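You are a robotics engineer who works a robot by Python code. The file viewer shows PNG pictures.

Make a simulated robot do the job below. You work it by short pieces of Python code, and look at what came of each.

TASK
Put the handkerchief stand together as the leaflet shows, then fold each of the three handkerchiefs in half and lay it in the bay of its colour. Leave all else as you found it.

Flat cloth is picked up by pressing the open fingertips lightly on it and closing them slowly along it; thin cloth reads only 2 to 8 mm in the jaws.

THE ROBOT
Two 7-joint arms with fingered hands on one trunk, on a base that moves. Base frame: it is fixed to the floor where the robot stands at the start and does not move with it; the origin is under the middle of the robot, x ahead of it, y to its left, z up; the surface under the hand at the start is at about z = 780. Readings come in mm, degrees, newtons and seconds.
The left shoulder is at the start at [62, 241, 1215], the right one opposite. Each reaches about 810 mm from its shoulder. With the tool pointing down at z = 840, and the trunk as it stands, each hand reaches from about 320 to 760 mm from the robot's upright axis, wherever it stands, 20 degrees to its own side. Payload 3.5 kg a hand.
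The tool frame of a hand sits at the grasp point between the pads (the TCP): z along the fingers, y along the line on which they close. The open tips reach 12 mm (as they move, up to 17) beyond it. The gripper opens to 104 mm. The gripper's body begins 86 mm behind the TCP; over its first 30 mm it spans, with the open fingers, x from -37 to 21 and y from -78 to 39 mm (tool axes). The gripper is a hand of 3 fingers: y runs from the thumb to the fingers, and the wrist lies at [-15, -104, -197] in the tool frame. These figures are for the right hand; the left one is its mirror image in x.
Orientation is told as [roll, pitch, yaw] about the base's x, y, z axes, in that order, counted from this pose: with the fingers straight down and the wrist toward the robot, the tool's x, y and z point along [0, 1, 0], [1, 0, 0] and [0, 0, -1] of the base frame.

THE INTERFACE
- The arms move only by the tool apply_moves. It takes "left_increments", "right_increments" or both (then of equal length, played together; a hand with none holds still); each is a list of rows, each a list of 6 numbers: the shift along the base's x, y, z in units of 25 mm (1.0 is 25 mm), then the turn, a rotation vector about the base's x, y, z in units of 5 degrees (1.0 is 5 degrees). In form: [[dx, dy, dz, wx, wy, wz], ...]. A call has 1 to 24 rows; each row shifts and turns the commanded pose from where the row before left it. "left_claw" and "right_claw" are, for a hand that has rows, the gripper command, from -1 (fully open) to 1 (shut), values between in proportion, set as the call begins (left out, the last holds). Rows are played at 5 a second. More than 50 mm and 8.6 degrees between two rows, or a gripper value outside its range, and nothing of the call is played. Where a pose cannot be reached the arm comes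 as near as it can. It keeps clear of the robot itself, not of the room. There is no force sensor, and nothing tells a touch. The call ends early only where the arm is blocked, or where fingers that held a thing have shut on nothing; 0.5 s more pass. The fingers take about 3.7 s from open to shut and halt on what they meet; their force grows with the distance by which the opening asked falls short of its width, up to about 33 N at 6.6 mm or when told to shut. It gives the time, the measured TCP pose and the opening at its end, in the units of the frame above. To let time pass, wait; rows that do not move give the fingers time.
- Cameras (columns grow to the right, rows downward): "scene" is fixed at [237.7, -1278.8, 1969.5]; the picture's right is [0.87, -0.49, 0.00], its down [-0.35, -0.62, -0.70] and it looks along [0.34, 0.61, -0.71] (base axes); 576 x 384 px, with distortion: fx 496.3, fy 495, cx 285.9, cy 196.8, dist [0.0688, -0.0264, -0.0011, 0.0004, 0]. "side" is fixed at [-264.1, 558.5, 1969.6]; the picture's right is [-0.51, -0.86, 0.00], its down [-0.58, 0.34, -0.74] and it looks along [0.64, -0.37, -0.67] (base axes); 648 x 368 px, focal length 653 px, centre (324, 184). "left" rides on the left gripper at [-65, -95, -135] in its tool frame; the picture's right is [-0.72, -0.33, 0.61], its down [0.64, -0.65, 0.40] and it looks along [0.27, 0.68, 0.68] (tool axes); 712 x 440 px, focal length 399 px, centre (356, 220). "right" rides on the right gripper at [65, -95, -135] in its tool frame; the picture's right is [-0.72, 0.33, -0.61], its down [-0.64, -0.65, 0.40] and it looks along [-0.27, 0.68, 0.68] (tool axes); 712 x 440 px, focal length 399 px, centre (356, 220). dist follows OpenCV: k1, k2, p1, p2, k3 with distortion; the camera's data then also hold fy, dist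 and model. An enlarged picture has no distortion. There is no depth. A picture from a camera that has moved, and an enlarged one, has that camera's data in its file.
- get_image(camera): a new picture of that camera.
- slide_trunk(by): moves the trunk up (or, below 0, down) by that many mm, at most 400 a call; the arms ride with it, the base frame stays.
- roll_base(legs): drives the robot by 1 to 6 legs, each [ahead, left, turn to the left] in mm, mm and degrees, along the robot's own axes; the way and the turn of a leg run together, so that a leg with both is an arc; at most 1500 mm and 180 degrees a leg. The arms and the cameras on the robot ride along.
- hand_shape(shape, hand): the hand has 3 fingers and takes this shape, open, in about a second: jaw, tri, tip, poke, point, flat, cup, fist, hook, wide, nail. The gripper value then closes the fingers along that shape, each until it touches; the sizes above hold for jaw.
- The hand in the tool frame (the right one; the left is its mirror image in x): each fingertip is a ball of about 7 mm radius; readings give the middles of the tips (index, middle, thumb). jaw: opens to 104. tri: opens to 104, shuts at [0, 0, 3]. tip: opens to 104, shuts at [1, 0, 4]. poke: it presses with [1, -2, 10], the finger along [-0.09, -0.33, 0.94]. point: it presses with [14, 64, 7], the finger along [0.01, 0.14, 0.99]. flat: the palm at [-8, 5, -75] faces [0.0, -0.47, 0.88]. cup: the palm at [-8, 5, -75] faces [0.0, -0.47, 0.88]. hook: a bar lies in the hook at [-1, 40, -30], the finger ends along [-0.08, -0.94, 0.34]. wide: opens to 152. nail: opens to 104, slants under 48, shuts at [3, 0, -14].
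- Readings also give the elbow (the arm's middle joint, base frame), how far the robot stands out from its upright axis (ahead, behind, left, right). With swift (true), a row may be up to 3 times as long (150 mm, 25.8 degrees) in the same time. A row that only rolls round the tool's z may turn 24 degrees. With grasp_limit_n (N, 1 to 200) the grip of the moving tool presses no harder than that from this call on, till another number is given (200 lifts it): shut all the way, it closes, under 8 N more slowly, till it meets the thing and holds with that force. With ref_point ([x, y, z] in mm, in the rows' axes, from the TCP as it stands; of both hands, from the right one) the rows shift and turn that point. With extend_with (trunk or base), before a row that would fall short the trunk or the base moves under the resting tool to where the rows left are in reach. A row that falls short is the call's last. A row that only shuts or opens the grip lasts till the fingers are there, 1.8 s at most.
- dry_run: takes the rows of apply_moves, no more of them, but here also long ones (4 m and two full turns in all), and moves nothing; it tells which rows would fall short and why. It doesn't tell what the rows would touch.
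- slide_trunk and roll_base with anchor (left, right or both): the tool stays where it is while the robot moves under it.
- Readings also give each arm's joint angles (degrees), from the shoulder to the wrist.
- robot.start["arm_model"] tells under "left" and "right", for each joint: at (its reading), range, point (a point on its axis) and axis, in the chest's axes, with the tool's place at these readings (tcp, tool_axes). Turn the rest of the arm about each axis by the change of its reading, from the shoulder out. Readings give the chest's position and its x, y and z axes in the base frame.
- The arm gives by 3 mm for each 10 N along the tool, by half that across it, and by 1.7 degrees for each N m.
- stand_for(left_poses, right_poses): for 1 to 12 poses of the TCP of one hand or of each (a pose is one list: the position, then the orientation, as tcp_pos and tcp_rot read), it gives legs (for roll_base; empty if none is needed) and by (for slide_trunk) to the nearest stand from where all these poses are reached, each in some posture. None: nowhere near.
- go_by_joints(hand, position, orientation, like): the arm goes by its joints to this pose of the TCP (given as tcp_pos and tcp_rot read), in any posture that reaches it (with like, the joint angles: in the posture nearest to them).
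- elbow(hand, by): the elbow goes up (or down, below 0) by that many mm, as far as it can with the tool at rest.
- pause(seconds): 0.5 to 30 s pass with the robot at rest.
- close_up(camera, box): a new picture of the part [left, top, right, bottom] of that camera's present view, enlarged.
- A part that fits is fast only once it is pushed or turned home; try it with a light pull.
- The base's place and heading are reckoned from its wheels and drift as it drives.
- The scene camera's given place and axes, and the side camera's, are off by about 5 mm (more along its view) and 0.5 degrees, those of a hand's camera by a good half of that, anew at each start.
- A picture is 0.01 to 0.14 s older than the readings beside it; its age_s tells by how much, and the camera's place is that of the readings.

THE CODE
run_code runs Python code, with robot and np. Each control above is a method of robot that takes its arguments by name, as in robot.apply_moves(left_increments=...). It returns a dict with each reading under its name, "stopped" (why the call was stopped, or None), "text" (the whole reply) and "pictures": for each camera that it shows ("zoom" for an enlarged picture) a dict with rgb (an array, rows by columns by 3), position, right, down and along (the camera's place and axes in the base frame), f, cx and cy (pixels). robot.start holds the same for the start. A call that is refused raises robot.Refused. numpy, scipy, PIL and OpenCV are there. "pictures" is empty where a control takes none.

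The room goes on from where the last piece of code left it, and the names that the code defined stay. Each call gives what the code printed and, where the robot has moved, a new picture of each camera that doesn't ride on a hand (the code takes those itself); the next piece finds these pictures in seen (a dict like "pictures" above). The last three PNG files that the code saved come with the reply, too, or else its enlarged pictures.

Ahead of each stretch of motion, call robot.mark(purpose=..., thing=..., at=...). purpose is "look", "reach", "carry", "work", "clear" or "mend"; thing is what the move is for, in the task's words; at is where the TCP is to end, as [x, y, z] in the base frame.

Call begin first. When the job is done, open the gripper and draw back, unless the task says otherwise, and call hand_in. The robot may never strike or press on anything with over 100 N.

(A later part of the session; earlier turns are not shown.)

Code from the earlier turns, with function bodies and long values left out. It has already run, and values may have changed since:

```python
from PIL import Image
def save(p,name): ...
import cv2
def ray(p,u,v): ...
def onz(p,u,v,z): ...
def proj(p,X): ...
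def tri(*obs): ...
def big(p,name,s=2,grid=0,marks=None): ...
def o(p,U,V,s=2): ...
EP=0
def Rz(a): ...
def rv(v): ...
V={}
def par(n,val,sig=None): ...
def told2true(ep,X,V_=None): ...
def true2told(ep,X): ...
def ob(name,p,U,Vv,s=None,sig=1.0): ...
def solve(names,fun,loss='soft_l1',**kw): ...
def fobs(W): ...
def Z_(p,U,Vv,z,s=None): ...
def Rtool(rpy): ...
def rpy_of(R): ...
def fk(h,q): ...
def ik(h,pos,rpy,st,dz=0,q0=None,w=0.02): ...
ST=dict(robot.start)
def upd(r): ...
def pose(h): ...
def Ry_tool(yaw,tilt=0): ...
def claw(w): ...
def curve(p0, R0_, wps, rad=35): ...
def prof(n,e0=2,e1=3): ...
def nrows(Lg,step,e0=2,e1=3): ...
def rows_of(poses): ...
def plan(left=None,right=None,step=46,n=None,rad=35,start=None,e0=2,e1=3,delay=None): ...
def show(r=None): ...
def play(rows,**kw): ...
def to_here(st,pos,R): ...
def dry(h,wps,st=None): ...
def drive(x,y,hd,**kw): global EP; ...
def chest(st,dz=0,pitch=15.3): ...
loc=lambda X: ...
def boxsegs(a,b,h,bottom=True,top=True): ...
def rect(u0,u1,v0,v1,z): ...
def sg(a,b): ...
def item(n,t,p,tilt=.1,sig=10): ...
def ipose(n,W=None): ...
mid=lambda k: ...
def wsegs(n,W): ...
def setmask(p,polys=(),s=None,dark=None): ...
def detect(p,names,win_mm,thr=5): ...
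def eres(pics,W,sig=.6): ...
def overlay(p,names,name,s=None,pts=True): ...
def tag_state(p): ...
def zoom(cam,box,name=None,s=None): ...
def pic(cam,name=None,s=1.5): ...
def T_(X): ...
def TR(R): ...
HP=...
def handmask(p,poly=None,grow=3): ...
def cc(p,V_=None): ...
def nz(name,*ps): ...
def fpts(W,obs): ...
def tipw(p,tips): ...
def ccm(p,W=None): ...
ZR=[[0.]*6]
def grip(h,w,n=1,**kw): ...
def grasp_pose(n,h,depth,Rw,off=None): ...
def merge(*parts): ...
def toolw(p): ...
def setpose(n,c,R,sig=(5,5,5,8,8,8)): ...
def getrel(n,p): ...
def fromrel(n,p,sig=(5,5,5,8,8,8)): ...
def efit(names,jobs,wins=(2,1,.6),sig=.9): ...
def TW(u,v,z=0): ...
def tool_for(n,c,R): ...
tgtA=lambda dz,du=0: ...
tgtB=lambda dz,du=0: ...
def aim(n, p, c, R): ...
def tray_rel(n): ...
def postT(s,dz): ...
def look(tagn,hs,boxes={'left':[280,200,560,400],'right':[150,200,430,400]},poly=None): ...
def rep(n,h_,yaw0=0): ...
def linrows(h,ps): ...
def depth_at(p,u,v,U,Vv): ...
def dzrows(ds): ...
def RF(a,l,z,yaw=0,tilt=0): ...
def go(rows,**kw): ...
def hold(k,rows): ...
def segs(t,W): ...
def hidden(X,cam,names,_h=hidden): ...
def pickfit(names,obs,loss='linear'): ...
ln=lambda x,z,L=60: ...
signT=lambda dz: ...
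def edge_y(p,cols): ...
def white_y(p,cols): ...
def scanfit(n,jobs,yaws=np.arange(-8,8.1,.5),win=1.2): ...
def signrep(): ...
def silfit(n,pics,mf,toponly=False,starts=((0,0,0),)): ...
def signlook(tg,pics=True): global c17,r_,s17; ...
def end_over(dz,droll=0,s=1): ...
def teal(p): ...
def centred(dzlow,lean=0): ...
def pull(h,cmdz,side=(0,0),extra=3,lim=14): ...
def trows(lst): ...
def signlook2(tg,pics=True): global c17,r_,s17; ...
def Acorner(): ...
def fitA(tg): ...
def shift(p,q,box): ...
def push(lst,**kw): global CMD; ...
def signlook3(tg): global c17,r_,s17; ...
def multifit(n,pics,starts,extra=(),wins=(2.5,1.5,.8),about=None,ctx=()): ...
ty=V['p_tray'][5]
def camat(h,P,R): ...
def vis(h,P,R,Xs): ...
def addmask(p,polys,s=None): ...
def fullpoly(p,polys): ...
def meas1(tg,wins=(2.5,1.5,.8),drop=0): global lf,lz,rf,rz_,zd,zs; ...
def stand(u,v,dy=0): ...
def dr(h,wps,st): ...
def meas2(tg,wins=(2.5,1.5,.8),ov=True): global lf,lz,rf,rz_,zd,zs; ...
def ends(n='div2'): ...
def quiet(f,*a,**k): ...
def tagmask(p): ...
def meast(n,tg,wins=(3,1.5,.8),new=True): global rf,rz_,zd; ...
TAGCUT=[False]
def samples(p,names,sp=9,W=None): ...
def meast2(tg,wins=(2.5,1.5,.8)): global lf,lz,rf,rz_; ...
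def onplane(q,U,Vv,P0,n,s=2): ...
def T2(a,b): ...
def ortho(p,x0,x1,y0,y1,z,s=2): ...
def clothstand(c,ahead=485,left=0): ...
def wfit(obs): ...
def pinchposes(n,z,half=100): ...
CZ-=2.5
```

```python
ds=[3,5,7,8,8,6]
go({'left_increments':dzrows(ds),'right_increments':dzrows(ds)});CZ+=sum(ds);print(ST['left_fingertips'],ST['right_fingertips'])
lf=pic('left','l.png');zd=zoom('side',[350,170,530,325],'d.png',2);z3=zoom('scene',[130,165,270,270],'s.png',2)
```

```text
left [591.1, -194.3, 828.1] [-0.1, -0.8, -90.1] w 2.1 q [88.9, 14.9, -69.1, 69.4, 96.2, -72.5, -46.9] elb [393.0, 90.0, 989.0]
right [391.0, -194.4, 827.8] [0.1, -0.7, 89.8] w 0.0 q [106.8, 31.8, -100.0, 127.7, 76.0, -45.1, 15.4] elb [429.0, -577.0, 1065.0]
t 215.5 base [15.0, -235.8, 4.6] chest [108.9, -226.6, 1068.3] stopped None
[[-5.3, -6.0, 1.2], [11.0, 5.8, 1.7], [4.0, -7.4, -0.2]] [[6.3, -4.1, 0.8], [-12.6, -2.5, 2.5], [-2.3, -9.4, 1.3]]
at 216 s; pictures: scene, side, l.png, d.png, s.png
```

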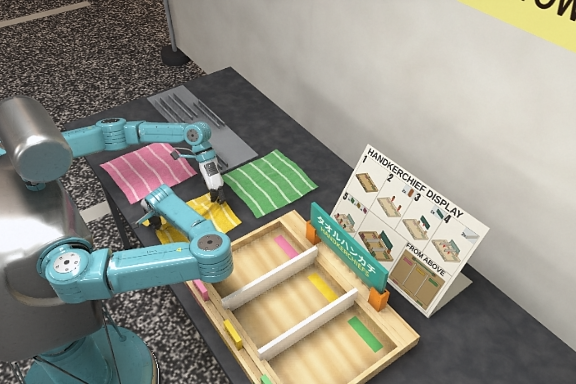

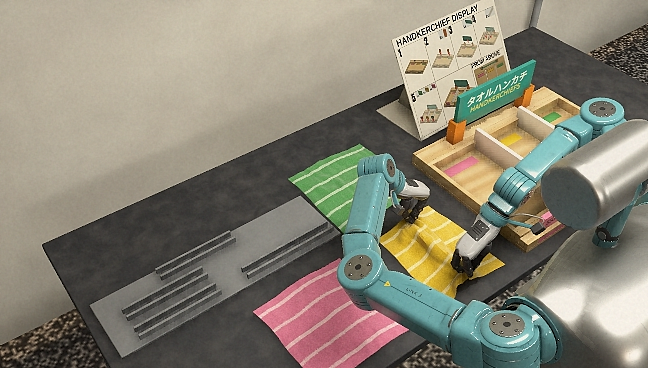

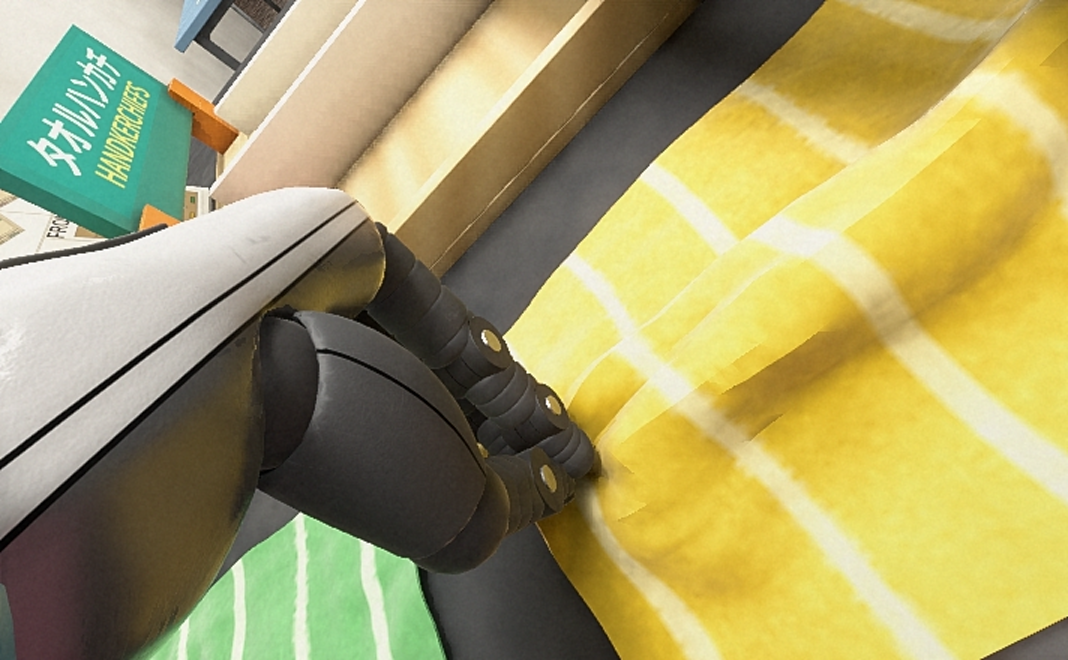

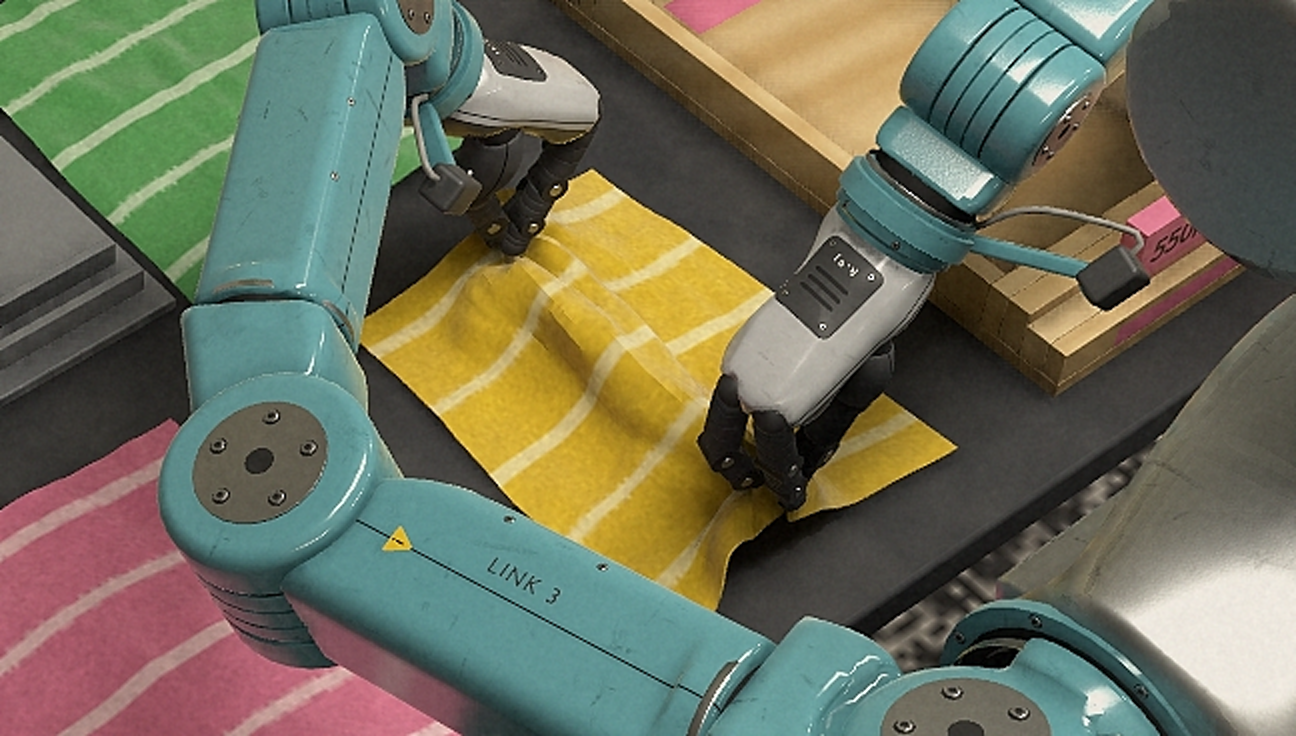

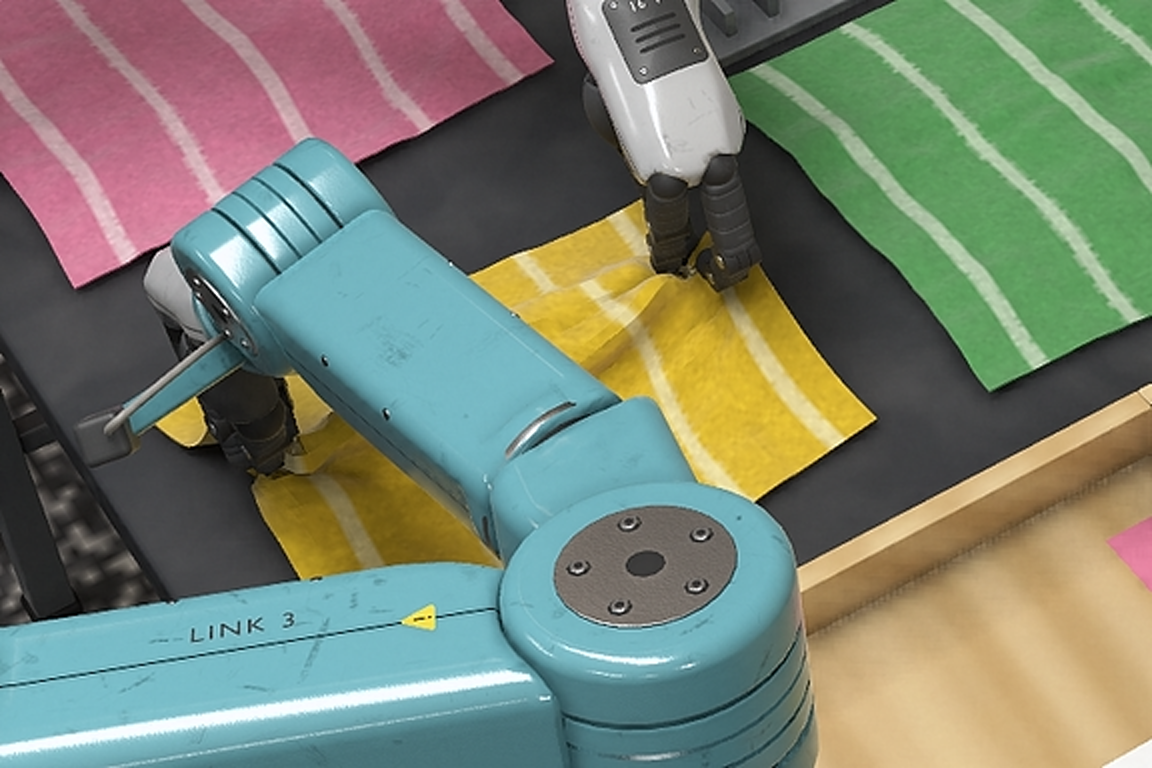

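```python
def pair(c,yw,half=100,tilt=0):
    # told poses of the far (left) and near (right) hand, for a fold line centred at true point c with true yaw yw
    d=Rz(yw)@[1,0,0];Rt=rv(np.array(d)*tilt)
    return (T_(c+half*d),TR(Rt@Ry_tool(yw-90))),(T_(c-half*d),TR(Rt@Ry_tool(yw+90)))
def mid(): return told2true(EP,(np.array(ST['left_tcp_pos'])+np.array(ST['right_tcp_pos']))/2)
c=mid();c[2]=972
(a,Ra),(b,Rb)=pair(c,ty)
robot.mark(purpose='work',thing='yellow handkerchief',at=[float(x) for x in a])
go(plan(left=[(a,Ra)],right=[(b,Rb)],n=12,e0=2,e1=4));print(ST['left_fingertips'],ST['right_fingertips'])
lf=pic('left','l.png');zd=zoom('side',[350,130,530,325],'d.png',2);z3=zoom('scene',[120,130,270,270],'s.png',2)
```

```text
left [591.3, -186.5, 971.5] [0.0, -0.1, -85.8] w 2.1 q [103.5, 14.6, -64.5, 69.1, 101.2, -82.6, -35.6] elb [402.0, 90.0, 1067.0]
right [391.3, -201.1, 971.8] [0.1, -0.4, 94.5] w 0.0 q [121.4, 33.0, -85.2, 122.8, 108.0, -56.6, 1.5] elb [416.0, -584.0, 1140.1]
t 218.4 base [15.0, -235.8, 4.6] chest [108.8, -226.6, 1068.7] stopped None
[[-5.3, -6.0, 1.2], [11.0, 5.8, 1.7], [4.0, -7.4, -0.2]] [[6.3, -4.1, 0.8], [-12.6, -2.5, 2.5], [-2.3, -9.4, 1.3]]
at 220 s; pictures: scene, side, l.png, d.png, s.png
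```

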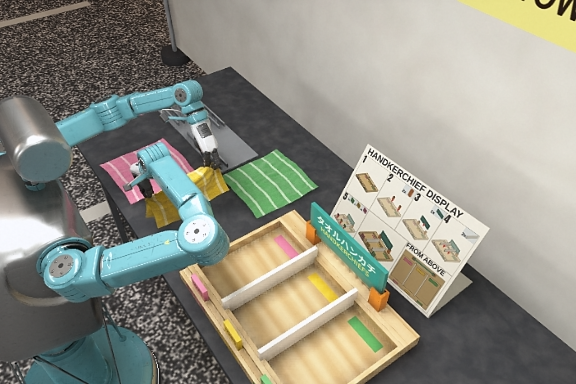

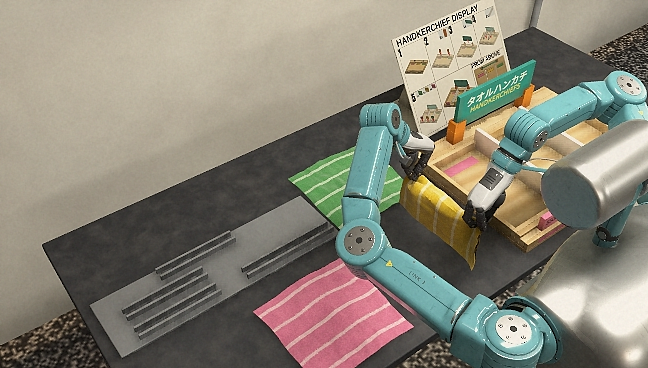

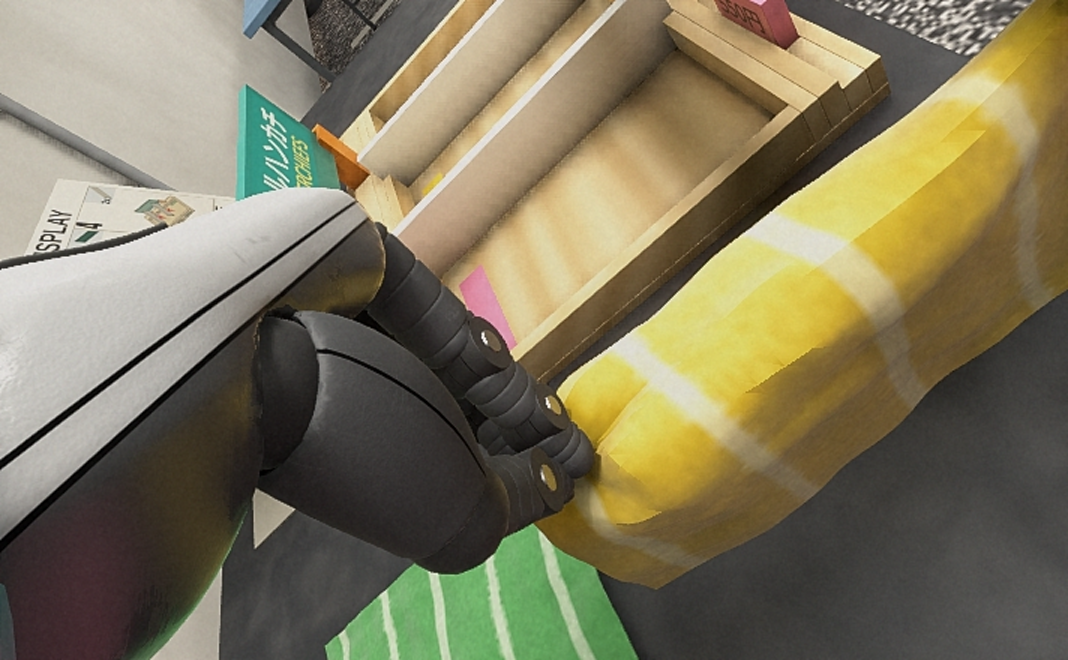

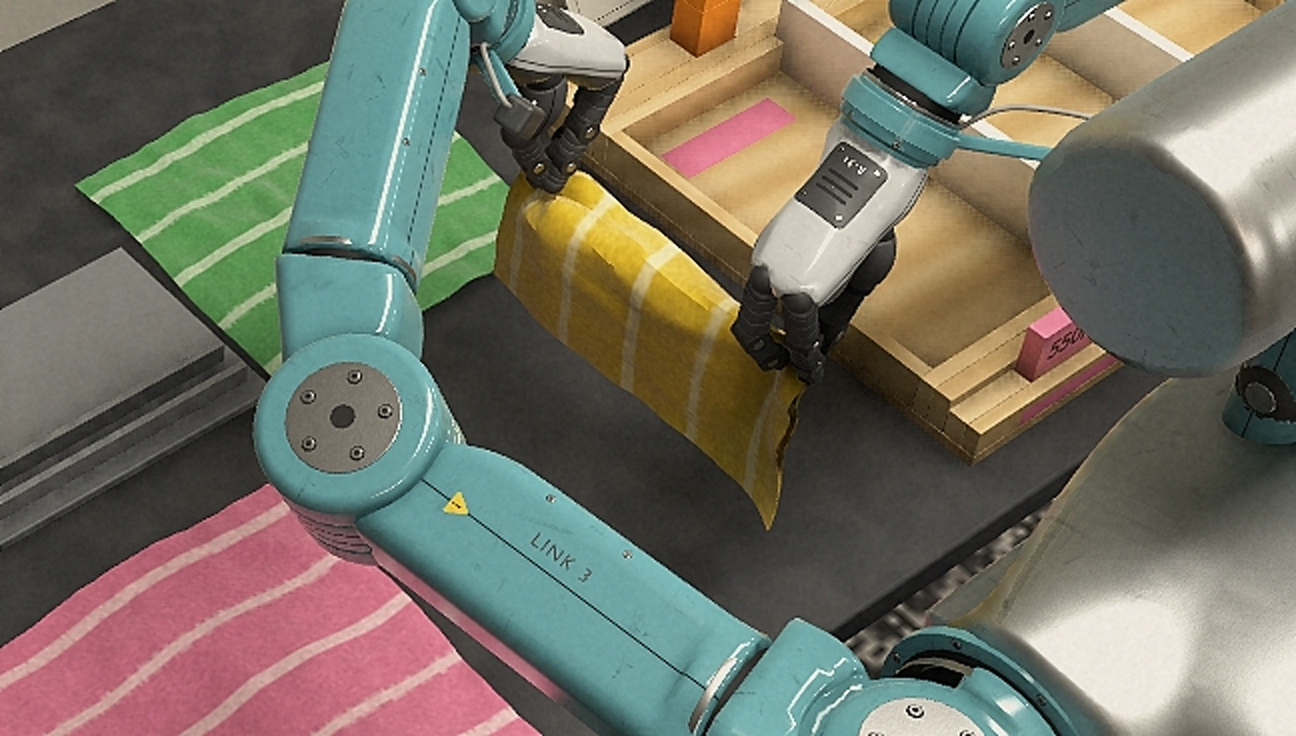

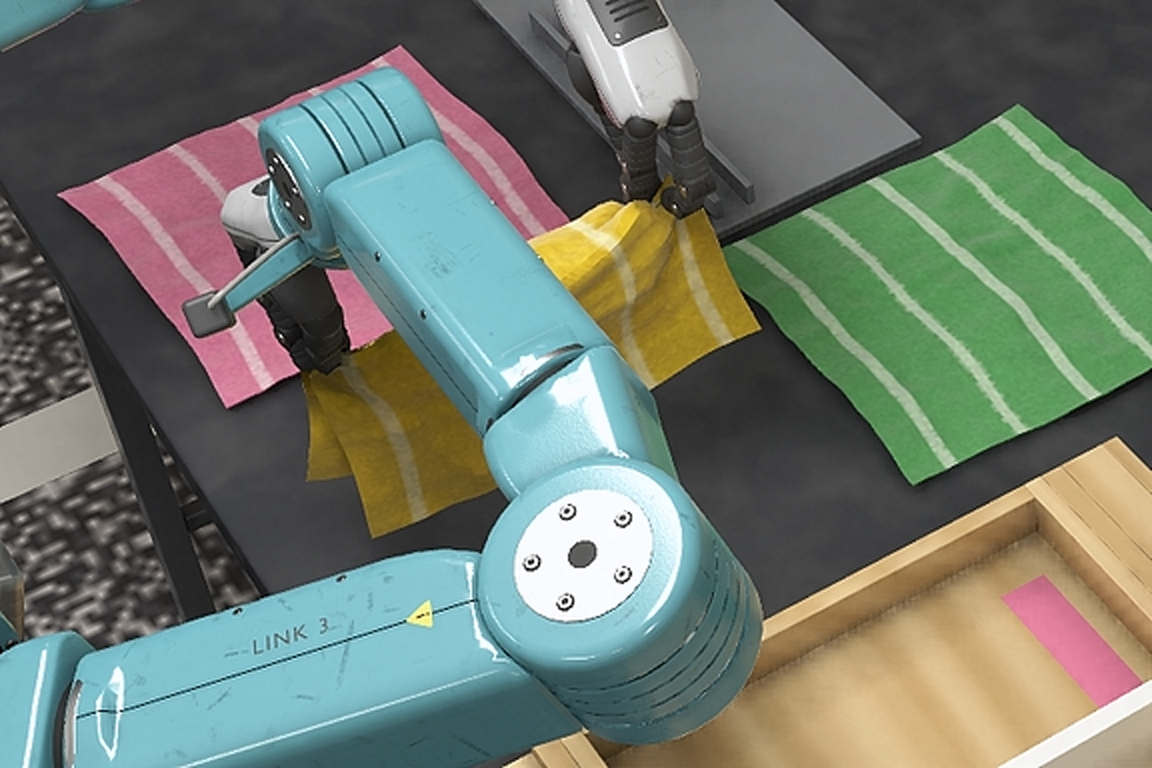

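```python
def sc(p):return 1.5 if p['cam'] in('left','right') else 2
def TT(*obs): return tri(*[(cc(p),U/sc(p),Vv/sc(p)) for p,U,Vv in obs])
def tr(X): c,R=ipose('tray');return (R.T@(np.array(X)-c))
m=mid()
def relm(X): return (Rz(-ty)@(np.array(X)-mid())).round(0)
for nm,o in {'nearL':[(zd,768,530),(z3,306,480)],'farL':[(zd,494,272),(lf,657,588)]}.items():
    X,e=TT(*o);print(nm,relm(X),e)
for nm,(U,Vv) in {'nearR':(372,538),'farR':(761,328)}.items():
    for z in(850,860,870,880):print(nm,relm(Z_(z3,U,Vv,z)))
rf=pic('right','r.png')
```

```text
nearL [-119.   21. -107.] [0.2, 0.2]
farL [128.  16. -96.] [0.4, 0.4]
nearR [-105.  -27. -122.]
nearR [-107.  -36. -112.]
nearR [-109.  -45. -102.]
nearR [-111.  -54.  -92.]
farR [ 153.   -9. -122.]
farR [ 149.  -18. -112.]
farR [ 144.  -27. -102.]
farR [140. -37. -92.]
at 220 s; pictures: r.png
```

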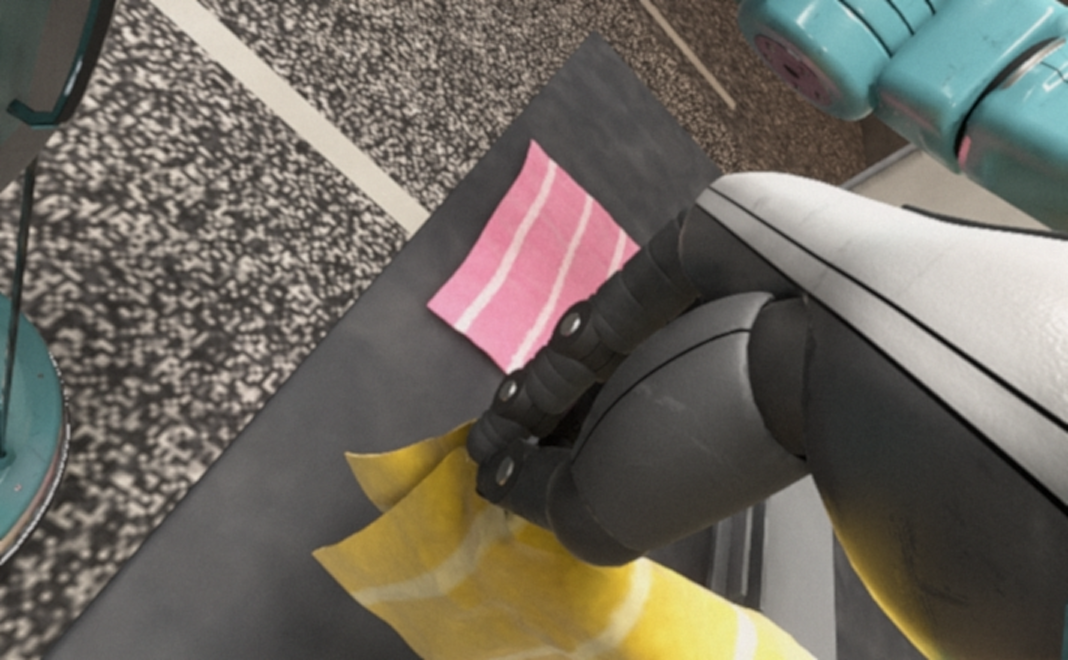

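```python
for nm,o in {'nearL':[(zd,768,530),(z3,306,480),(rf,345,453)],'nearR':[(rf,312,552),(z3,372,538)]}.items():
    X,e=TT(*o);print(nm,relm(X),e)
# lower edge of the left half at the stripes
for o in[[(zd,513,292),(lf,697,563)],[(zd,562,343),(lf,815,495)],[(zd,626,390),(lf,918,400)],[(zd,690,450),(lf,1040,307)]]:
    X,e=TT(*o);print(relm(X),e)
```

```text
nearL [-119.   20. -108.] [0.6, 0.4, 0.8]
nearR [-101.  -10. -140.] [0.4, 0.4]
[ 110.   16. -100.] [0.2, 0.2]
[  58.   19. -101.] [0.8, 0.8]
[   9.   11. -106.] [1.1, 1.1]
[ -43.    5. -117.] [1.9, 1.9]
at 220 s; pictures: none, as the robot has not moved
```

```python
robot.mark(purpose='carry',thing='yellow handkerchief',at=[float(x) for x in T_(TW(-97,-35,-10))])
ds=[5,10,10,6]
go({'left_increments':dzrows(ds),'right_increments':dzrows(ds)})
def drive_mid(target,comp=(0,0)):
    b=ST['robot x, y, heading'];mt=(np.array(ST['left_tcp_pos'])+np.array(ST['right_tcp_pos']))/2
    off=Rz(-b[2])@(mt-[b[0],b[1],0]);off[2]=0
    p=np.array(target)-Rz(ty)@off;p[2]=0
    x,y,_=T_(p+np.r_[comp,0]);drive(x,y,ty-V['e%d'%EP][2]);show()
drive_mid(TW(-197,60,0),(-6,4))
L=look('79',['left','right'],poly=HP);lf,lz=L['left'];rf,rz_=L['right']
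TAGCUT[0]=True
overlay(lf,['tray','div1','div2','pink','yellow','green'],'l.png');overlay(rf,['tray','div1','div2','pink','yellow','green'],'r.png')
```

```text
left [591.0, -186.9, 1002.3] [0.1, -0.2, -85.9] w 2.1 q [106.7, 13.2, -63.0, 66.3, 102.2, -85.5, -35.2] elb [403.0, 83.0, 1084.0]
right [391.2, -201.5, 1002.3] [0.2, -0.3, 94.5] w 0.0 q [123.6, 32.5, -81.7, 120.2, 112.4, -60.1, 0.6] elb [413.0, -581.0, 1152.0]
t 221.1 base [15.0, -235.9, 4.6] chest [108.8, -226.6, 1068.7] stopped None
left [676.8, -564.7, 1002.2] [0.1, -0.1, -86.5] w 2.1 q [106.7, 13.2, -63.0, 66.2, 102.2, -85.5, -35.2] elb [492.0, -293.0, 1084.0]
right [476.6, -576.7, 1002.2] [0.1, -0.3, 93.8] w 0.0 q [123.6, 32.4, -81.8, 120.2, 112.3, -60.0, 0.7] elb [494.0, -957.0, 1152.0]
t 224.1 base [100.5, -603.9, 3.8] chest [194.1, -599.0, 1068.7] stopped None
at 226 s; pictures: scene, side, l.png, r.png
```

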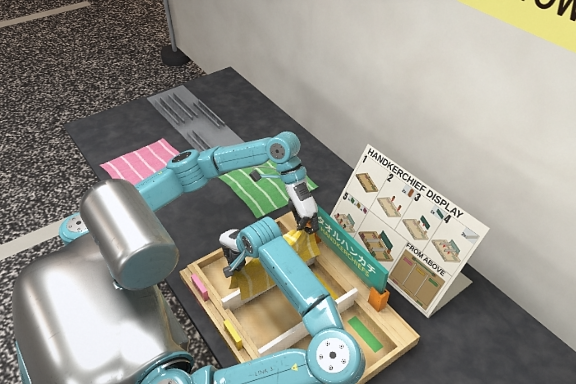

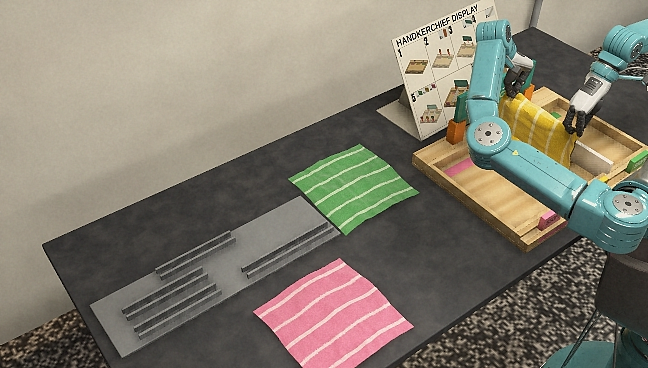

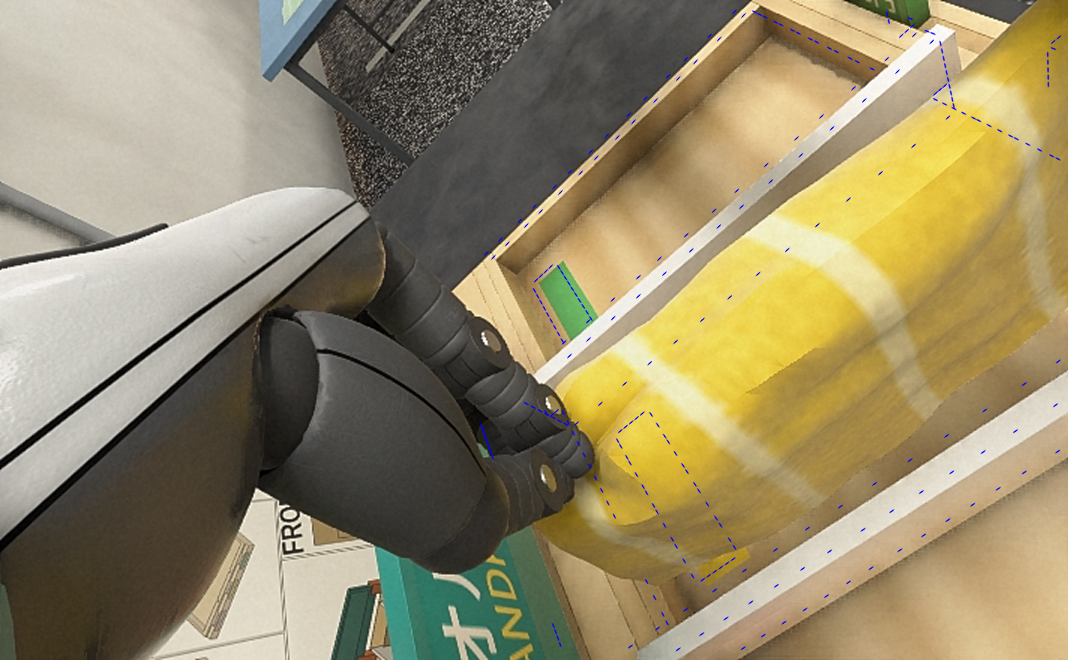

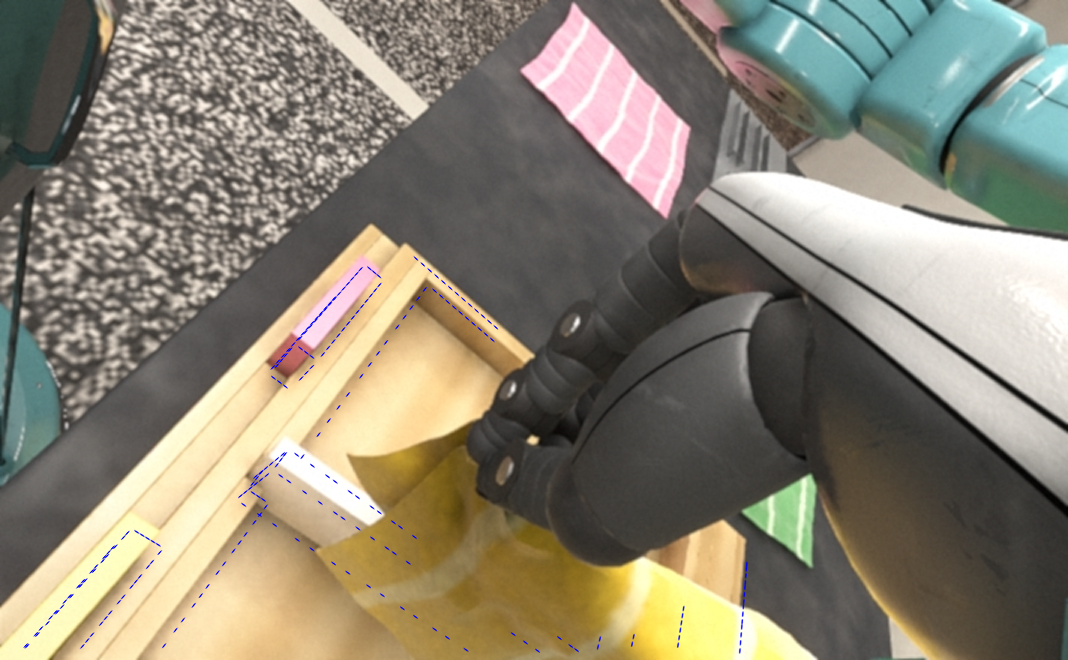

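```python
wfit([(rf,TW(-341.8,93.9,35),285,436),(rf,TW(-341.8,81.9,35),267,455),(rf,TW(-330.3,259.6,0),427,279),(lf,TW(-341.8,-93.9,35),944,25),(lf,TW(-341.8,-81.9,35),955,32),(lf,TW(-85.4,-230.6,-29.3),563,261)])
print('mid',tr(mid()),[tr(told2true(EP,ST[h+'_tcp_pos'])) for h in('left','right')])
zs=zoom('scene',[205,205,345,320],'s.png',2);zd=zoom('side',[470,70,620,200],'d.png',2)
```

```text
res [ 0.5 -1.2  1.7 -0.2 -0.5 -1.5 -3.8 -1.3  1.1 -1.4 -0.1 -1.2] [ 13.71 -20.01   1.84] [0.31 0.85 0.13]
mid [-201.14   64.84  181.07] [array([-100.87,   63.98,  181.07]), array([-301.42,   65.7 ,  181.07])]
at 226 s; pictures: s.png, d.png
```

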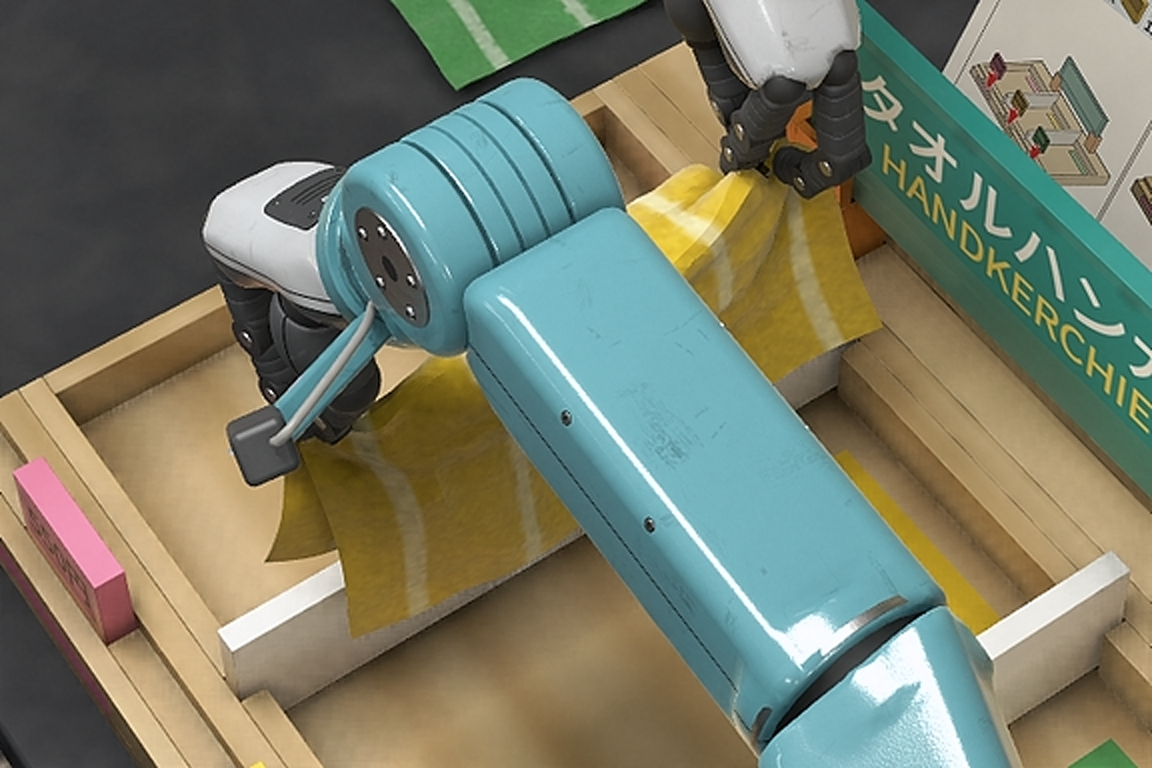

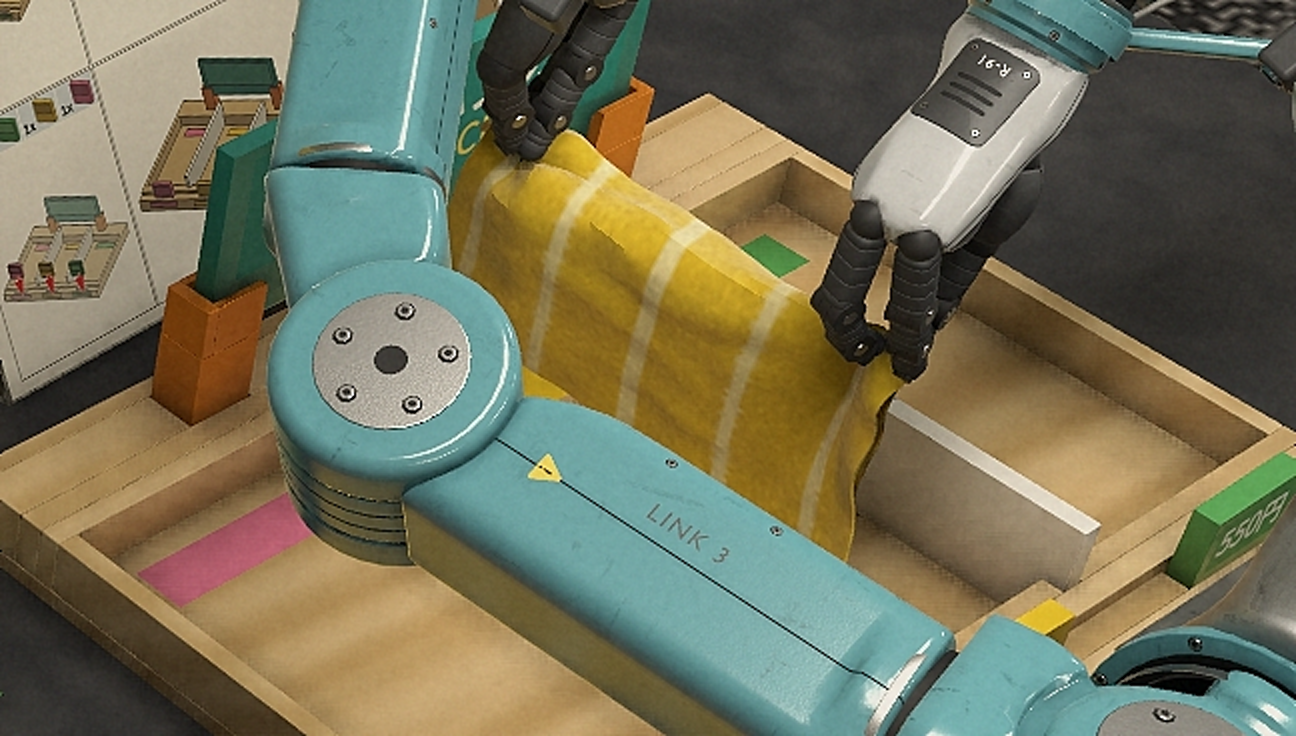

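```python
FL=-30.8
def lay(pts,n,half=100,e0=2,e1=3,rad=12):
    L_=[];R_=[]
    for u,v,H,tl in pts:
        a,b=pair(TW(u,v,FL+H),ty,half,tl);L_.append(a);R_.append(b)
    return plan(left=L_,right=R_,n=n,e0=e0,e1=e1,rad=rad)
robot.mark(purpose='carry',thing='yellow handkerchief',at=[float(x) for x in T_(TW(-99,-35,-10))])
rows=lay([(-199,54,185,0),(-199,55,160,0),(-199,61,143,0),(-199,36,112,0)],n=14)
go(rows)
def views(tag=''):
    global lf,rf,zs,zd
    lf=pic('left');rf=pic('right');zs=zoom('scene',[205,225,355,345]);zd=zoom('side',[470,90,630,220])
    im=lambda p,w,h:cv2.resize(np.asarray(p['rgb']).astype(np.uint8),(w,h),interpolation=cv2.INTER_CUBIC)
    Image.fromarray(np.vstack([im(lf,1068,660),im(rf,1068,660)])).save('h.png')
    Image.fromarray(im(zs,1152,768)).save('s.png');Image.fromarray(im(zd,1296,736)).save('d.png')
views()
```

```text
left [680.2, -593.4, 902.5] [0.0, -0.1, -86.0] w 2.1 q [96.2, 11.7, -66.3, 69.5, 95.0, -76.6, -35.9] elb [492.0, -301.0, 1027.0]
right [480.9, -606.5, 902.0] [0.1, -0.4, 93.8] w 0.0 q [113.3, 39.7, -90.9, 128.8, 98.2, -52.1, -1.0] elb [490.0, -990.0, 1097.0]
t 229.5 base [100.6, -604.3, 3.8] chest [194.3, -599.3, 1068.2] stopped None
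at 230 s; pictures: scene, side, h.png, s.png, d.png
```

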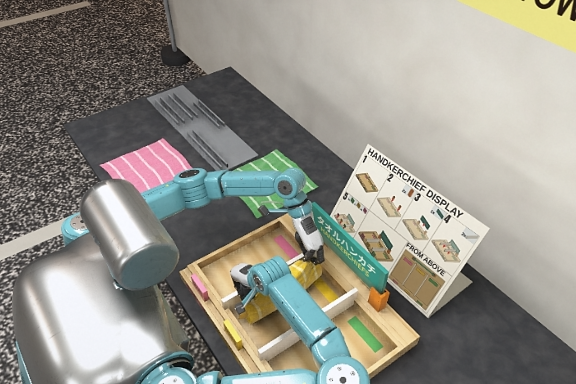

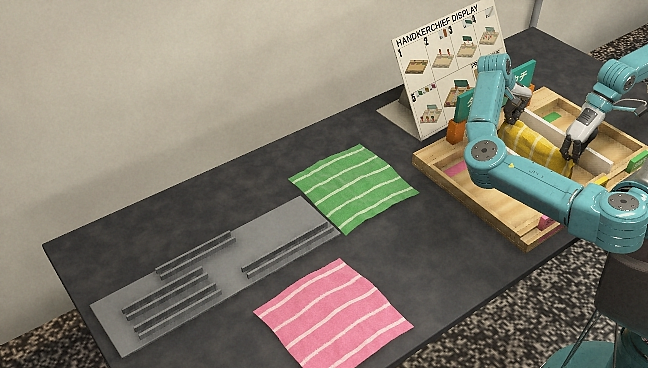

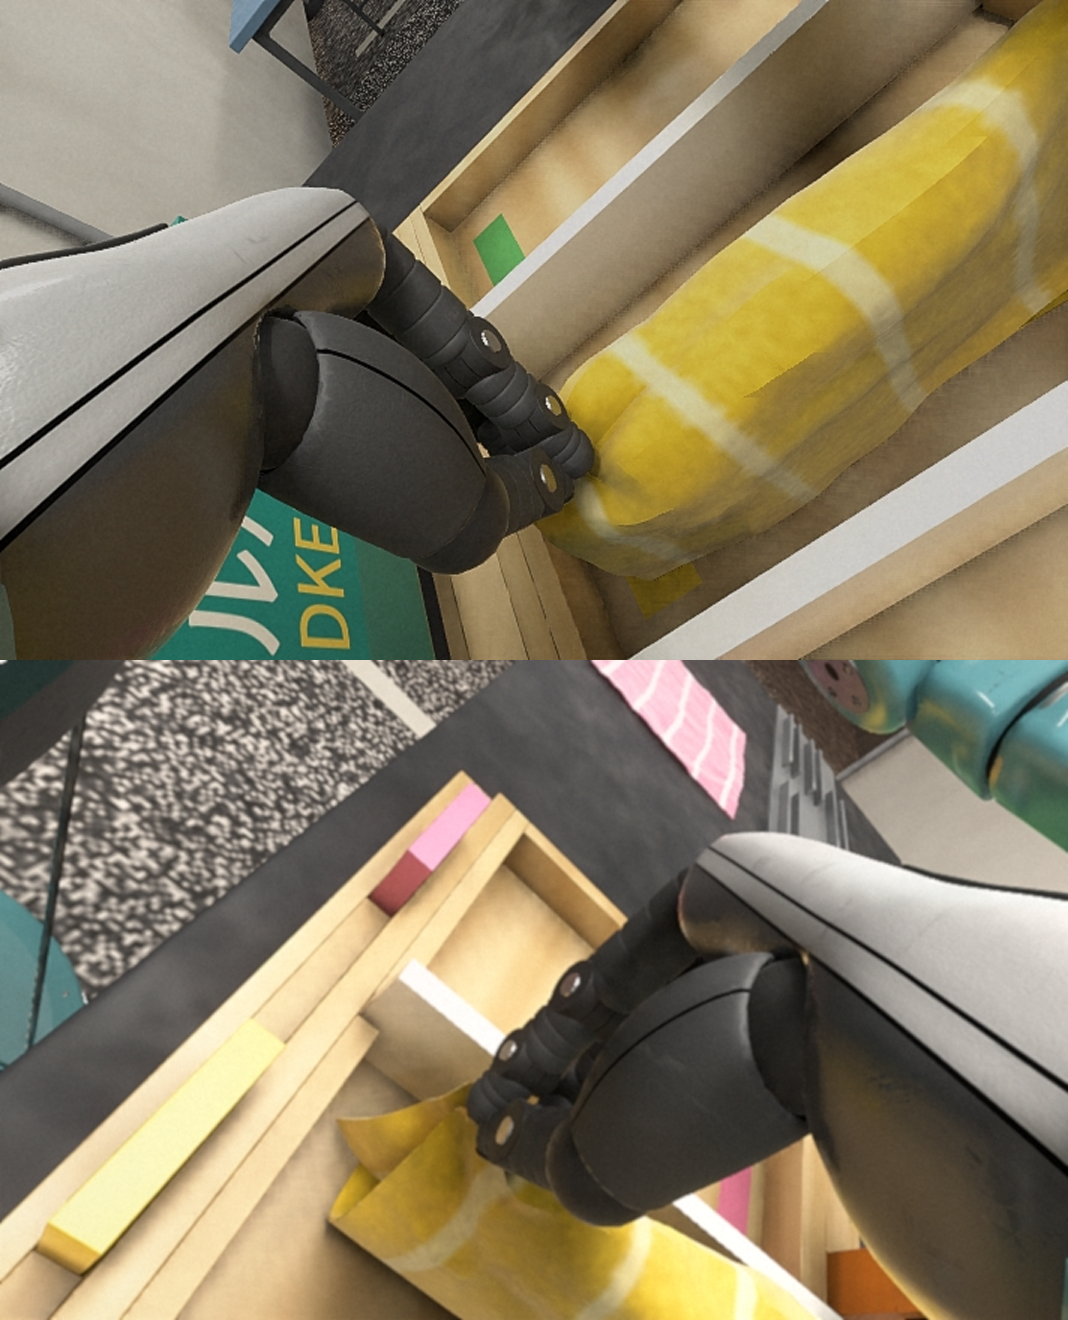

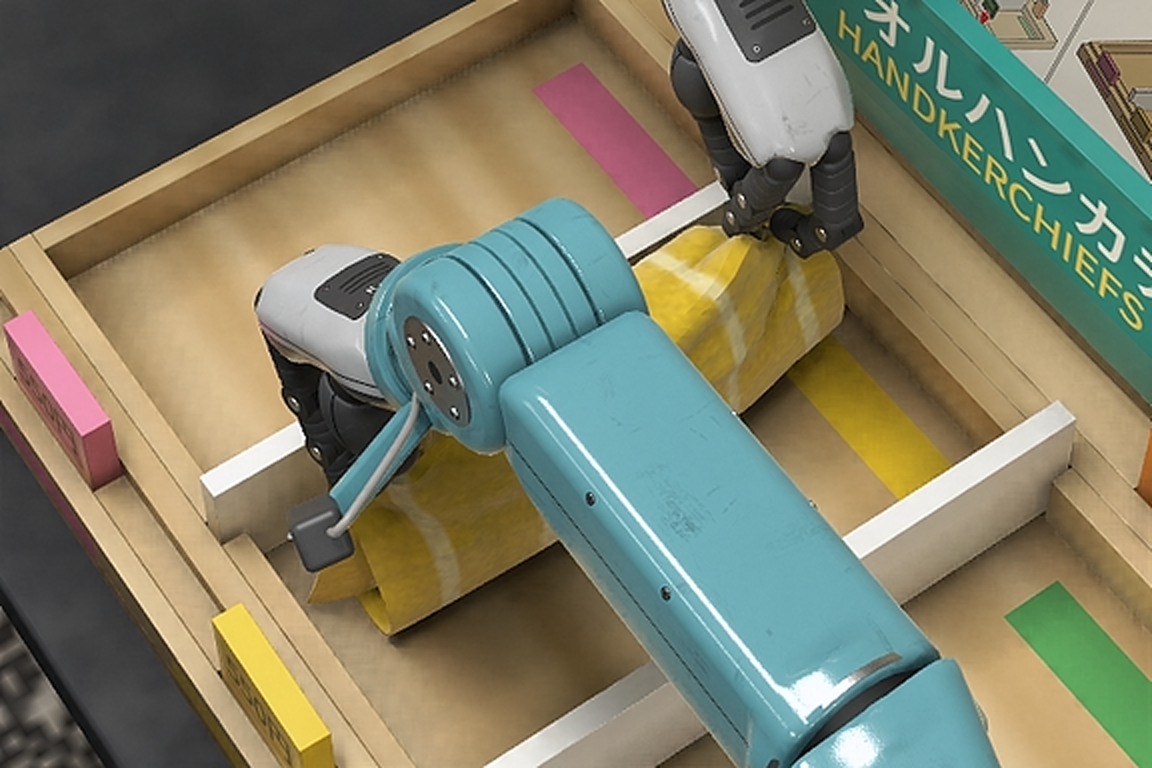

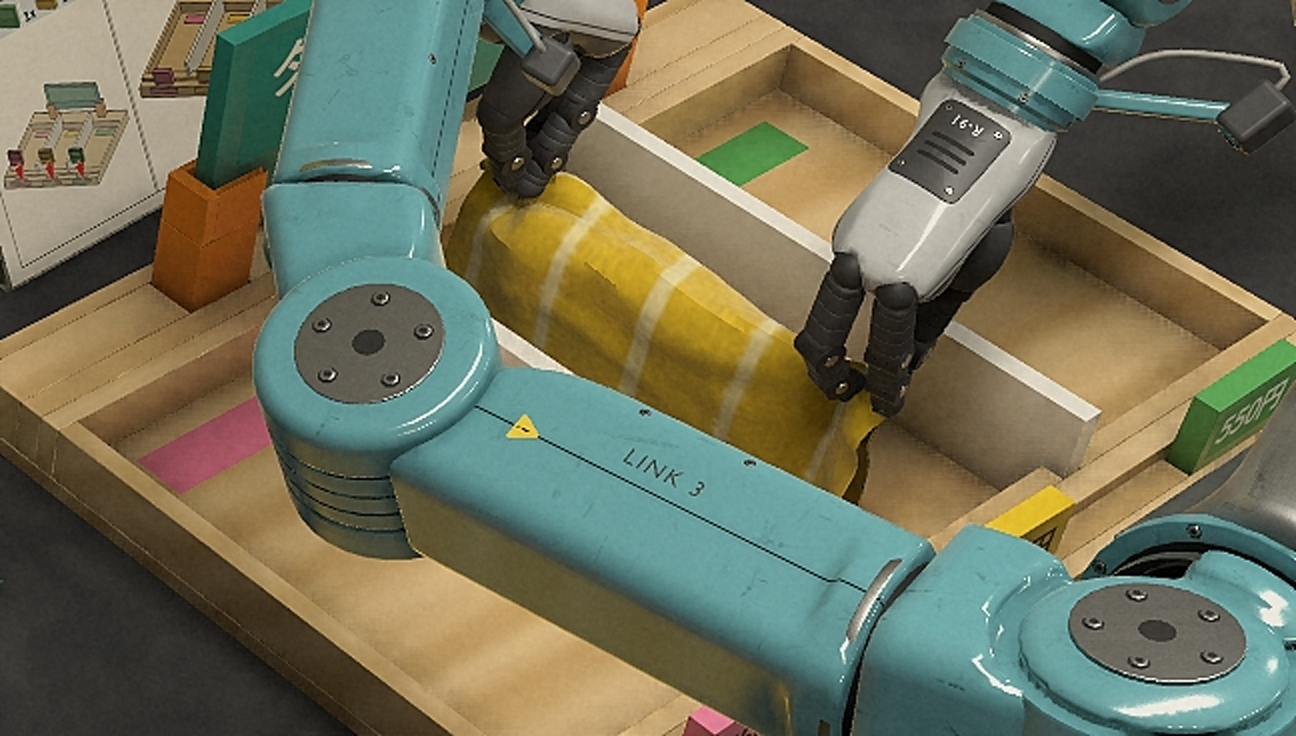

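```python
show()
for nm,o in {'nearL':[(rf,336,460),(zs,308,603)],'nearR':[(rf,361,502),(zs,357,597)],'bend':[(rf,330,560),(zs,390,636)]}.items():
    X,e=TT(*o);print(nm,tr(X).round(0),e)
print('mid',tr(mid()))
```

```text
left [680.2, -593.4, 902.5] [0.0, -0.1, -86.0] w 2.1 q [96.2, 11.7, -66.3, 69.5, 95.0, -76.6, -35.9] elb [492.0, -301.0, 1027.0]
right [480.9, -606.5, 902.0] [0.1, -0.4, 93.8] w 0.0 q [113.3, 39.7, -90.9, 128.8, 98.2, -52.1, -1.0] elb [490.0, -990.0, 1097.0]
t 229.5 base [100.6, -604.3, 3.8] chest [194.3, -599.3, 1068.2] stopped None
nearL [-321.   49.  -21.] [0.3, 0.3]
nearR [-301.   43.  -28.] [0.1, 0.1]
bend [-302.   15.  -19.] [0.2, 0.2]
mid [-199.3    35.4    81.12]
at 230 s; pictures: none, as the robot has not moved
```

```python
def toolT(h):
    t,R=pose(h);return told2true(EP,t),Rz(V['e%d'%EP][2])@R
t,R=toolT('left');q=cc(zs)
for nm,U,Vv,x in[('midPIP',822,235,3),('midDIP',797,243,3),('idxPIP',741,200,-13),('idxDIP',733,222,-13)]:
    print(nm,(R.T@(onplane(q,U,Vv,t+R[:,0]*x,R[:,0])-t)).round(0))
for nm,o in {'idxPIP':[(lf,491,341),(zd,590,118)],'idxDIP':[(lf,553,404),(zd,552,160)],'thumbIP':[(lf,547,477),(zd,517,163)]}.items():
    X,e=TT(*o);print(nm,(R.T@(X-t)).round(0),e)
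t,R=toolT('right')
for nm,o in {'idxPIP':[(rf,572,325),(zs,293,401)],'idxDIP':[(rf,509,388),(zs,316,451)]}.items():
    X,e=TT(*o);print('R',nm,(R.T@(X-t)).round(0),e)
```

```text
midPIP [  3.  37. -32.]
midDIP [  3.  21. -10.]
idxPIP [-13.   3. -31.]
idxDIP [-13.  -1. -12.]
idxPIP [-11.  21. -29.] [0.8, 0.8]
idxDIP [-14.  -3. -18.] [1.1, 1.1]
thumbIP [ -4. -18. -17.] [0.1, 0.1]
R idxPIP [ 15.  17. -35.] [0.4, 0.4]
R idxDIP [ 13.   7. -11.] [0.0, 0.0]
at 230 s; pictures: none, as the robot has not moved
```

```python
robot.mark(purpose='carry',thing='yellow handkerchief',at=[float(x) for x in T_(TW(-97,-37,FL+24))])
rows=lay([(-198,8,85,-7),(-197,-22,54,-15),(-197,-37,24,-20)],n=12,rad=20)
go(rows);views()
```

```text
left [687.9, -664.4, 814.3] [0.0, -20.0, -86.1] w 1.8 q [78.8, 7.0, -61.5, 63.0, 98.0, -58.0, -53.2] elb [472.0, -327.0, 942.0]
right [488.5, -678.9, 814.7] [-0.1, 20.4, 94.1] w 0.0 q [111.9, 37.7, -103.3, 128.1, 88.5, -62.9, -0.2] elb [495.0, -982.0, 1087.0]
t 233.0 base [100.6, -604.3, 3.8] chest [193.8, -599.2, 1069.5] stopped None
at 233 s; pictures: scene, side, h.png, s.png, d.png
```

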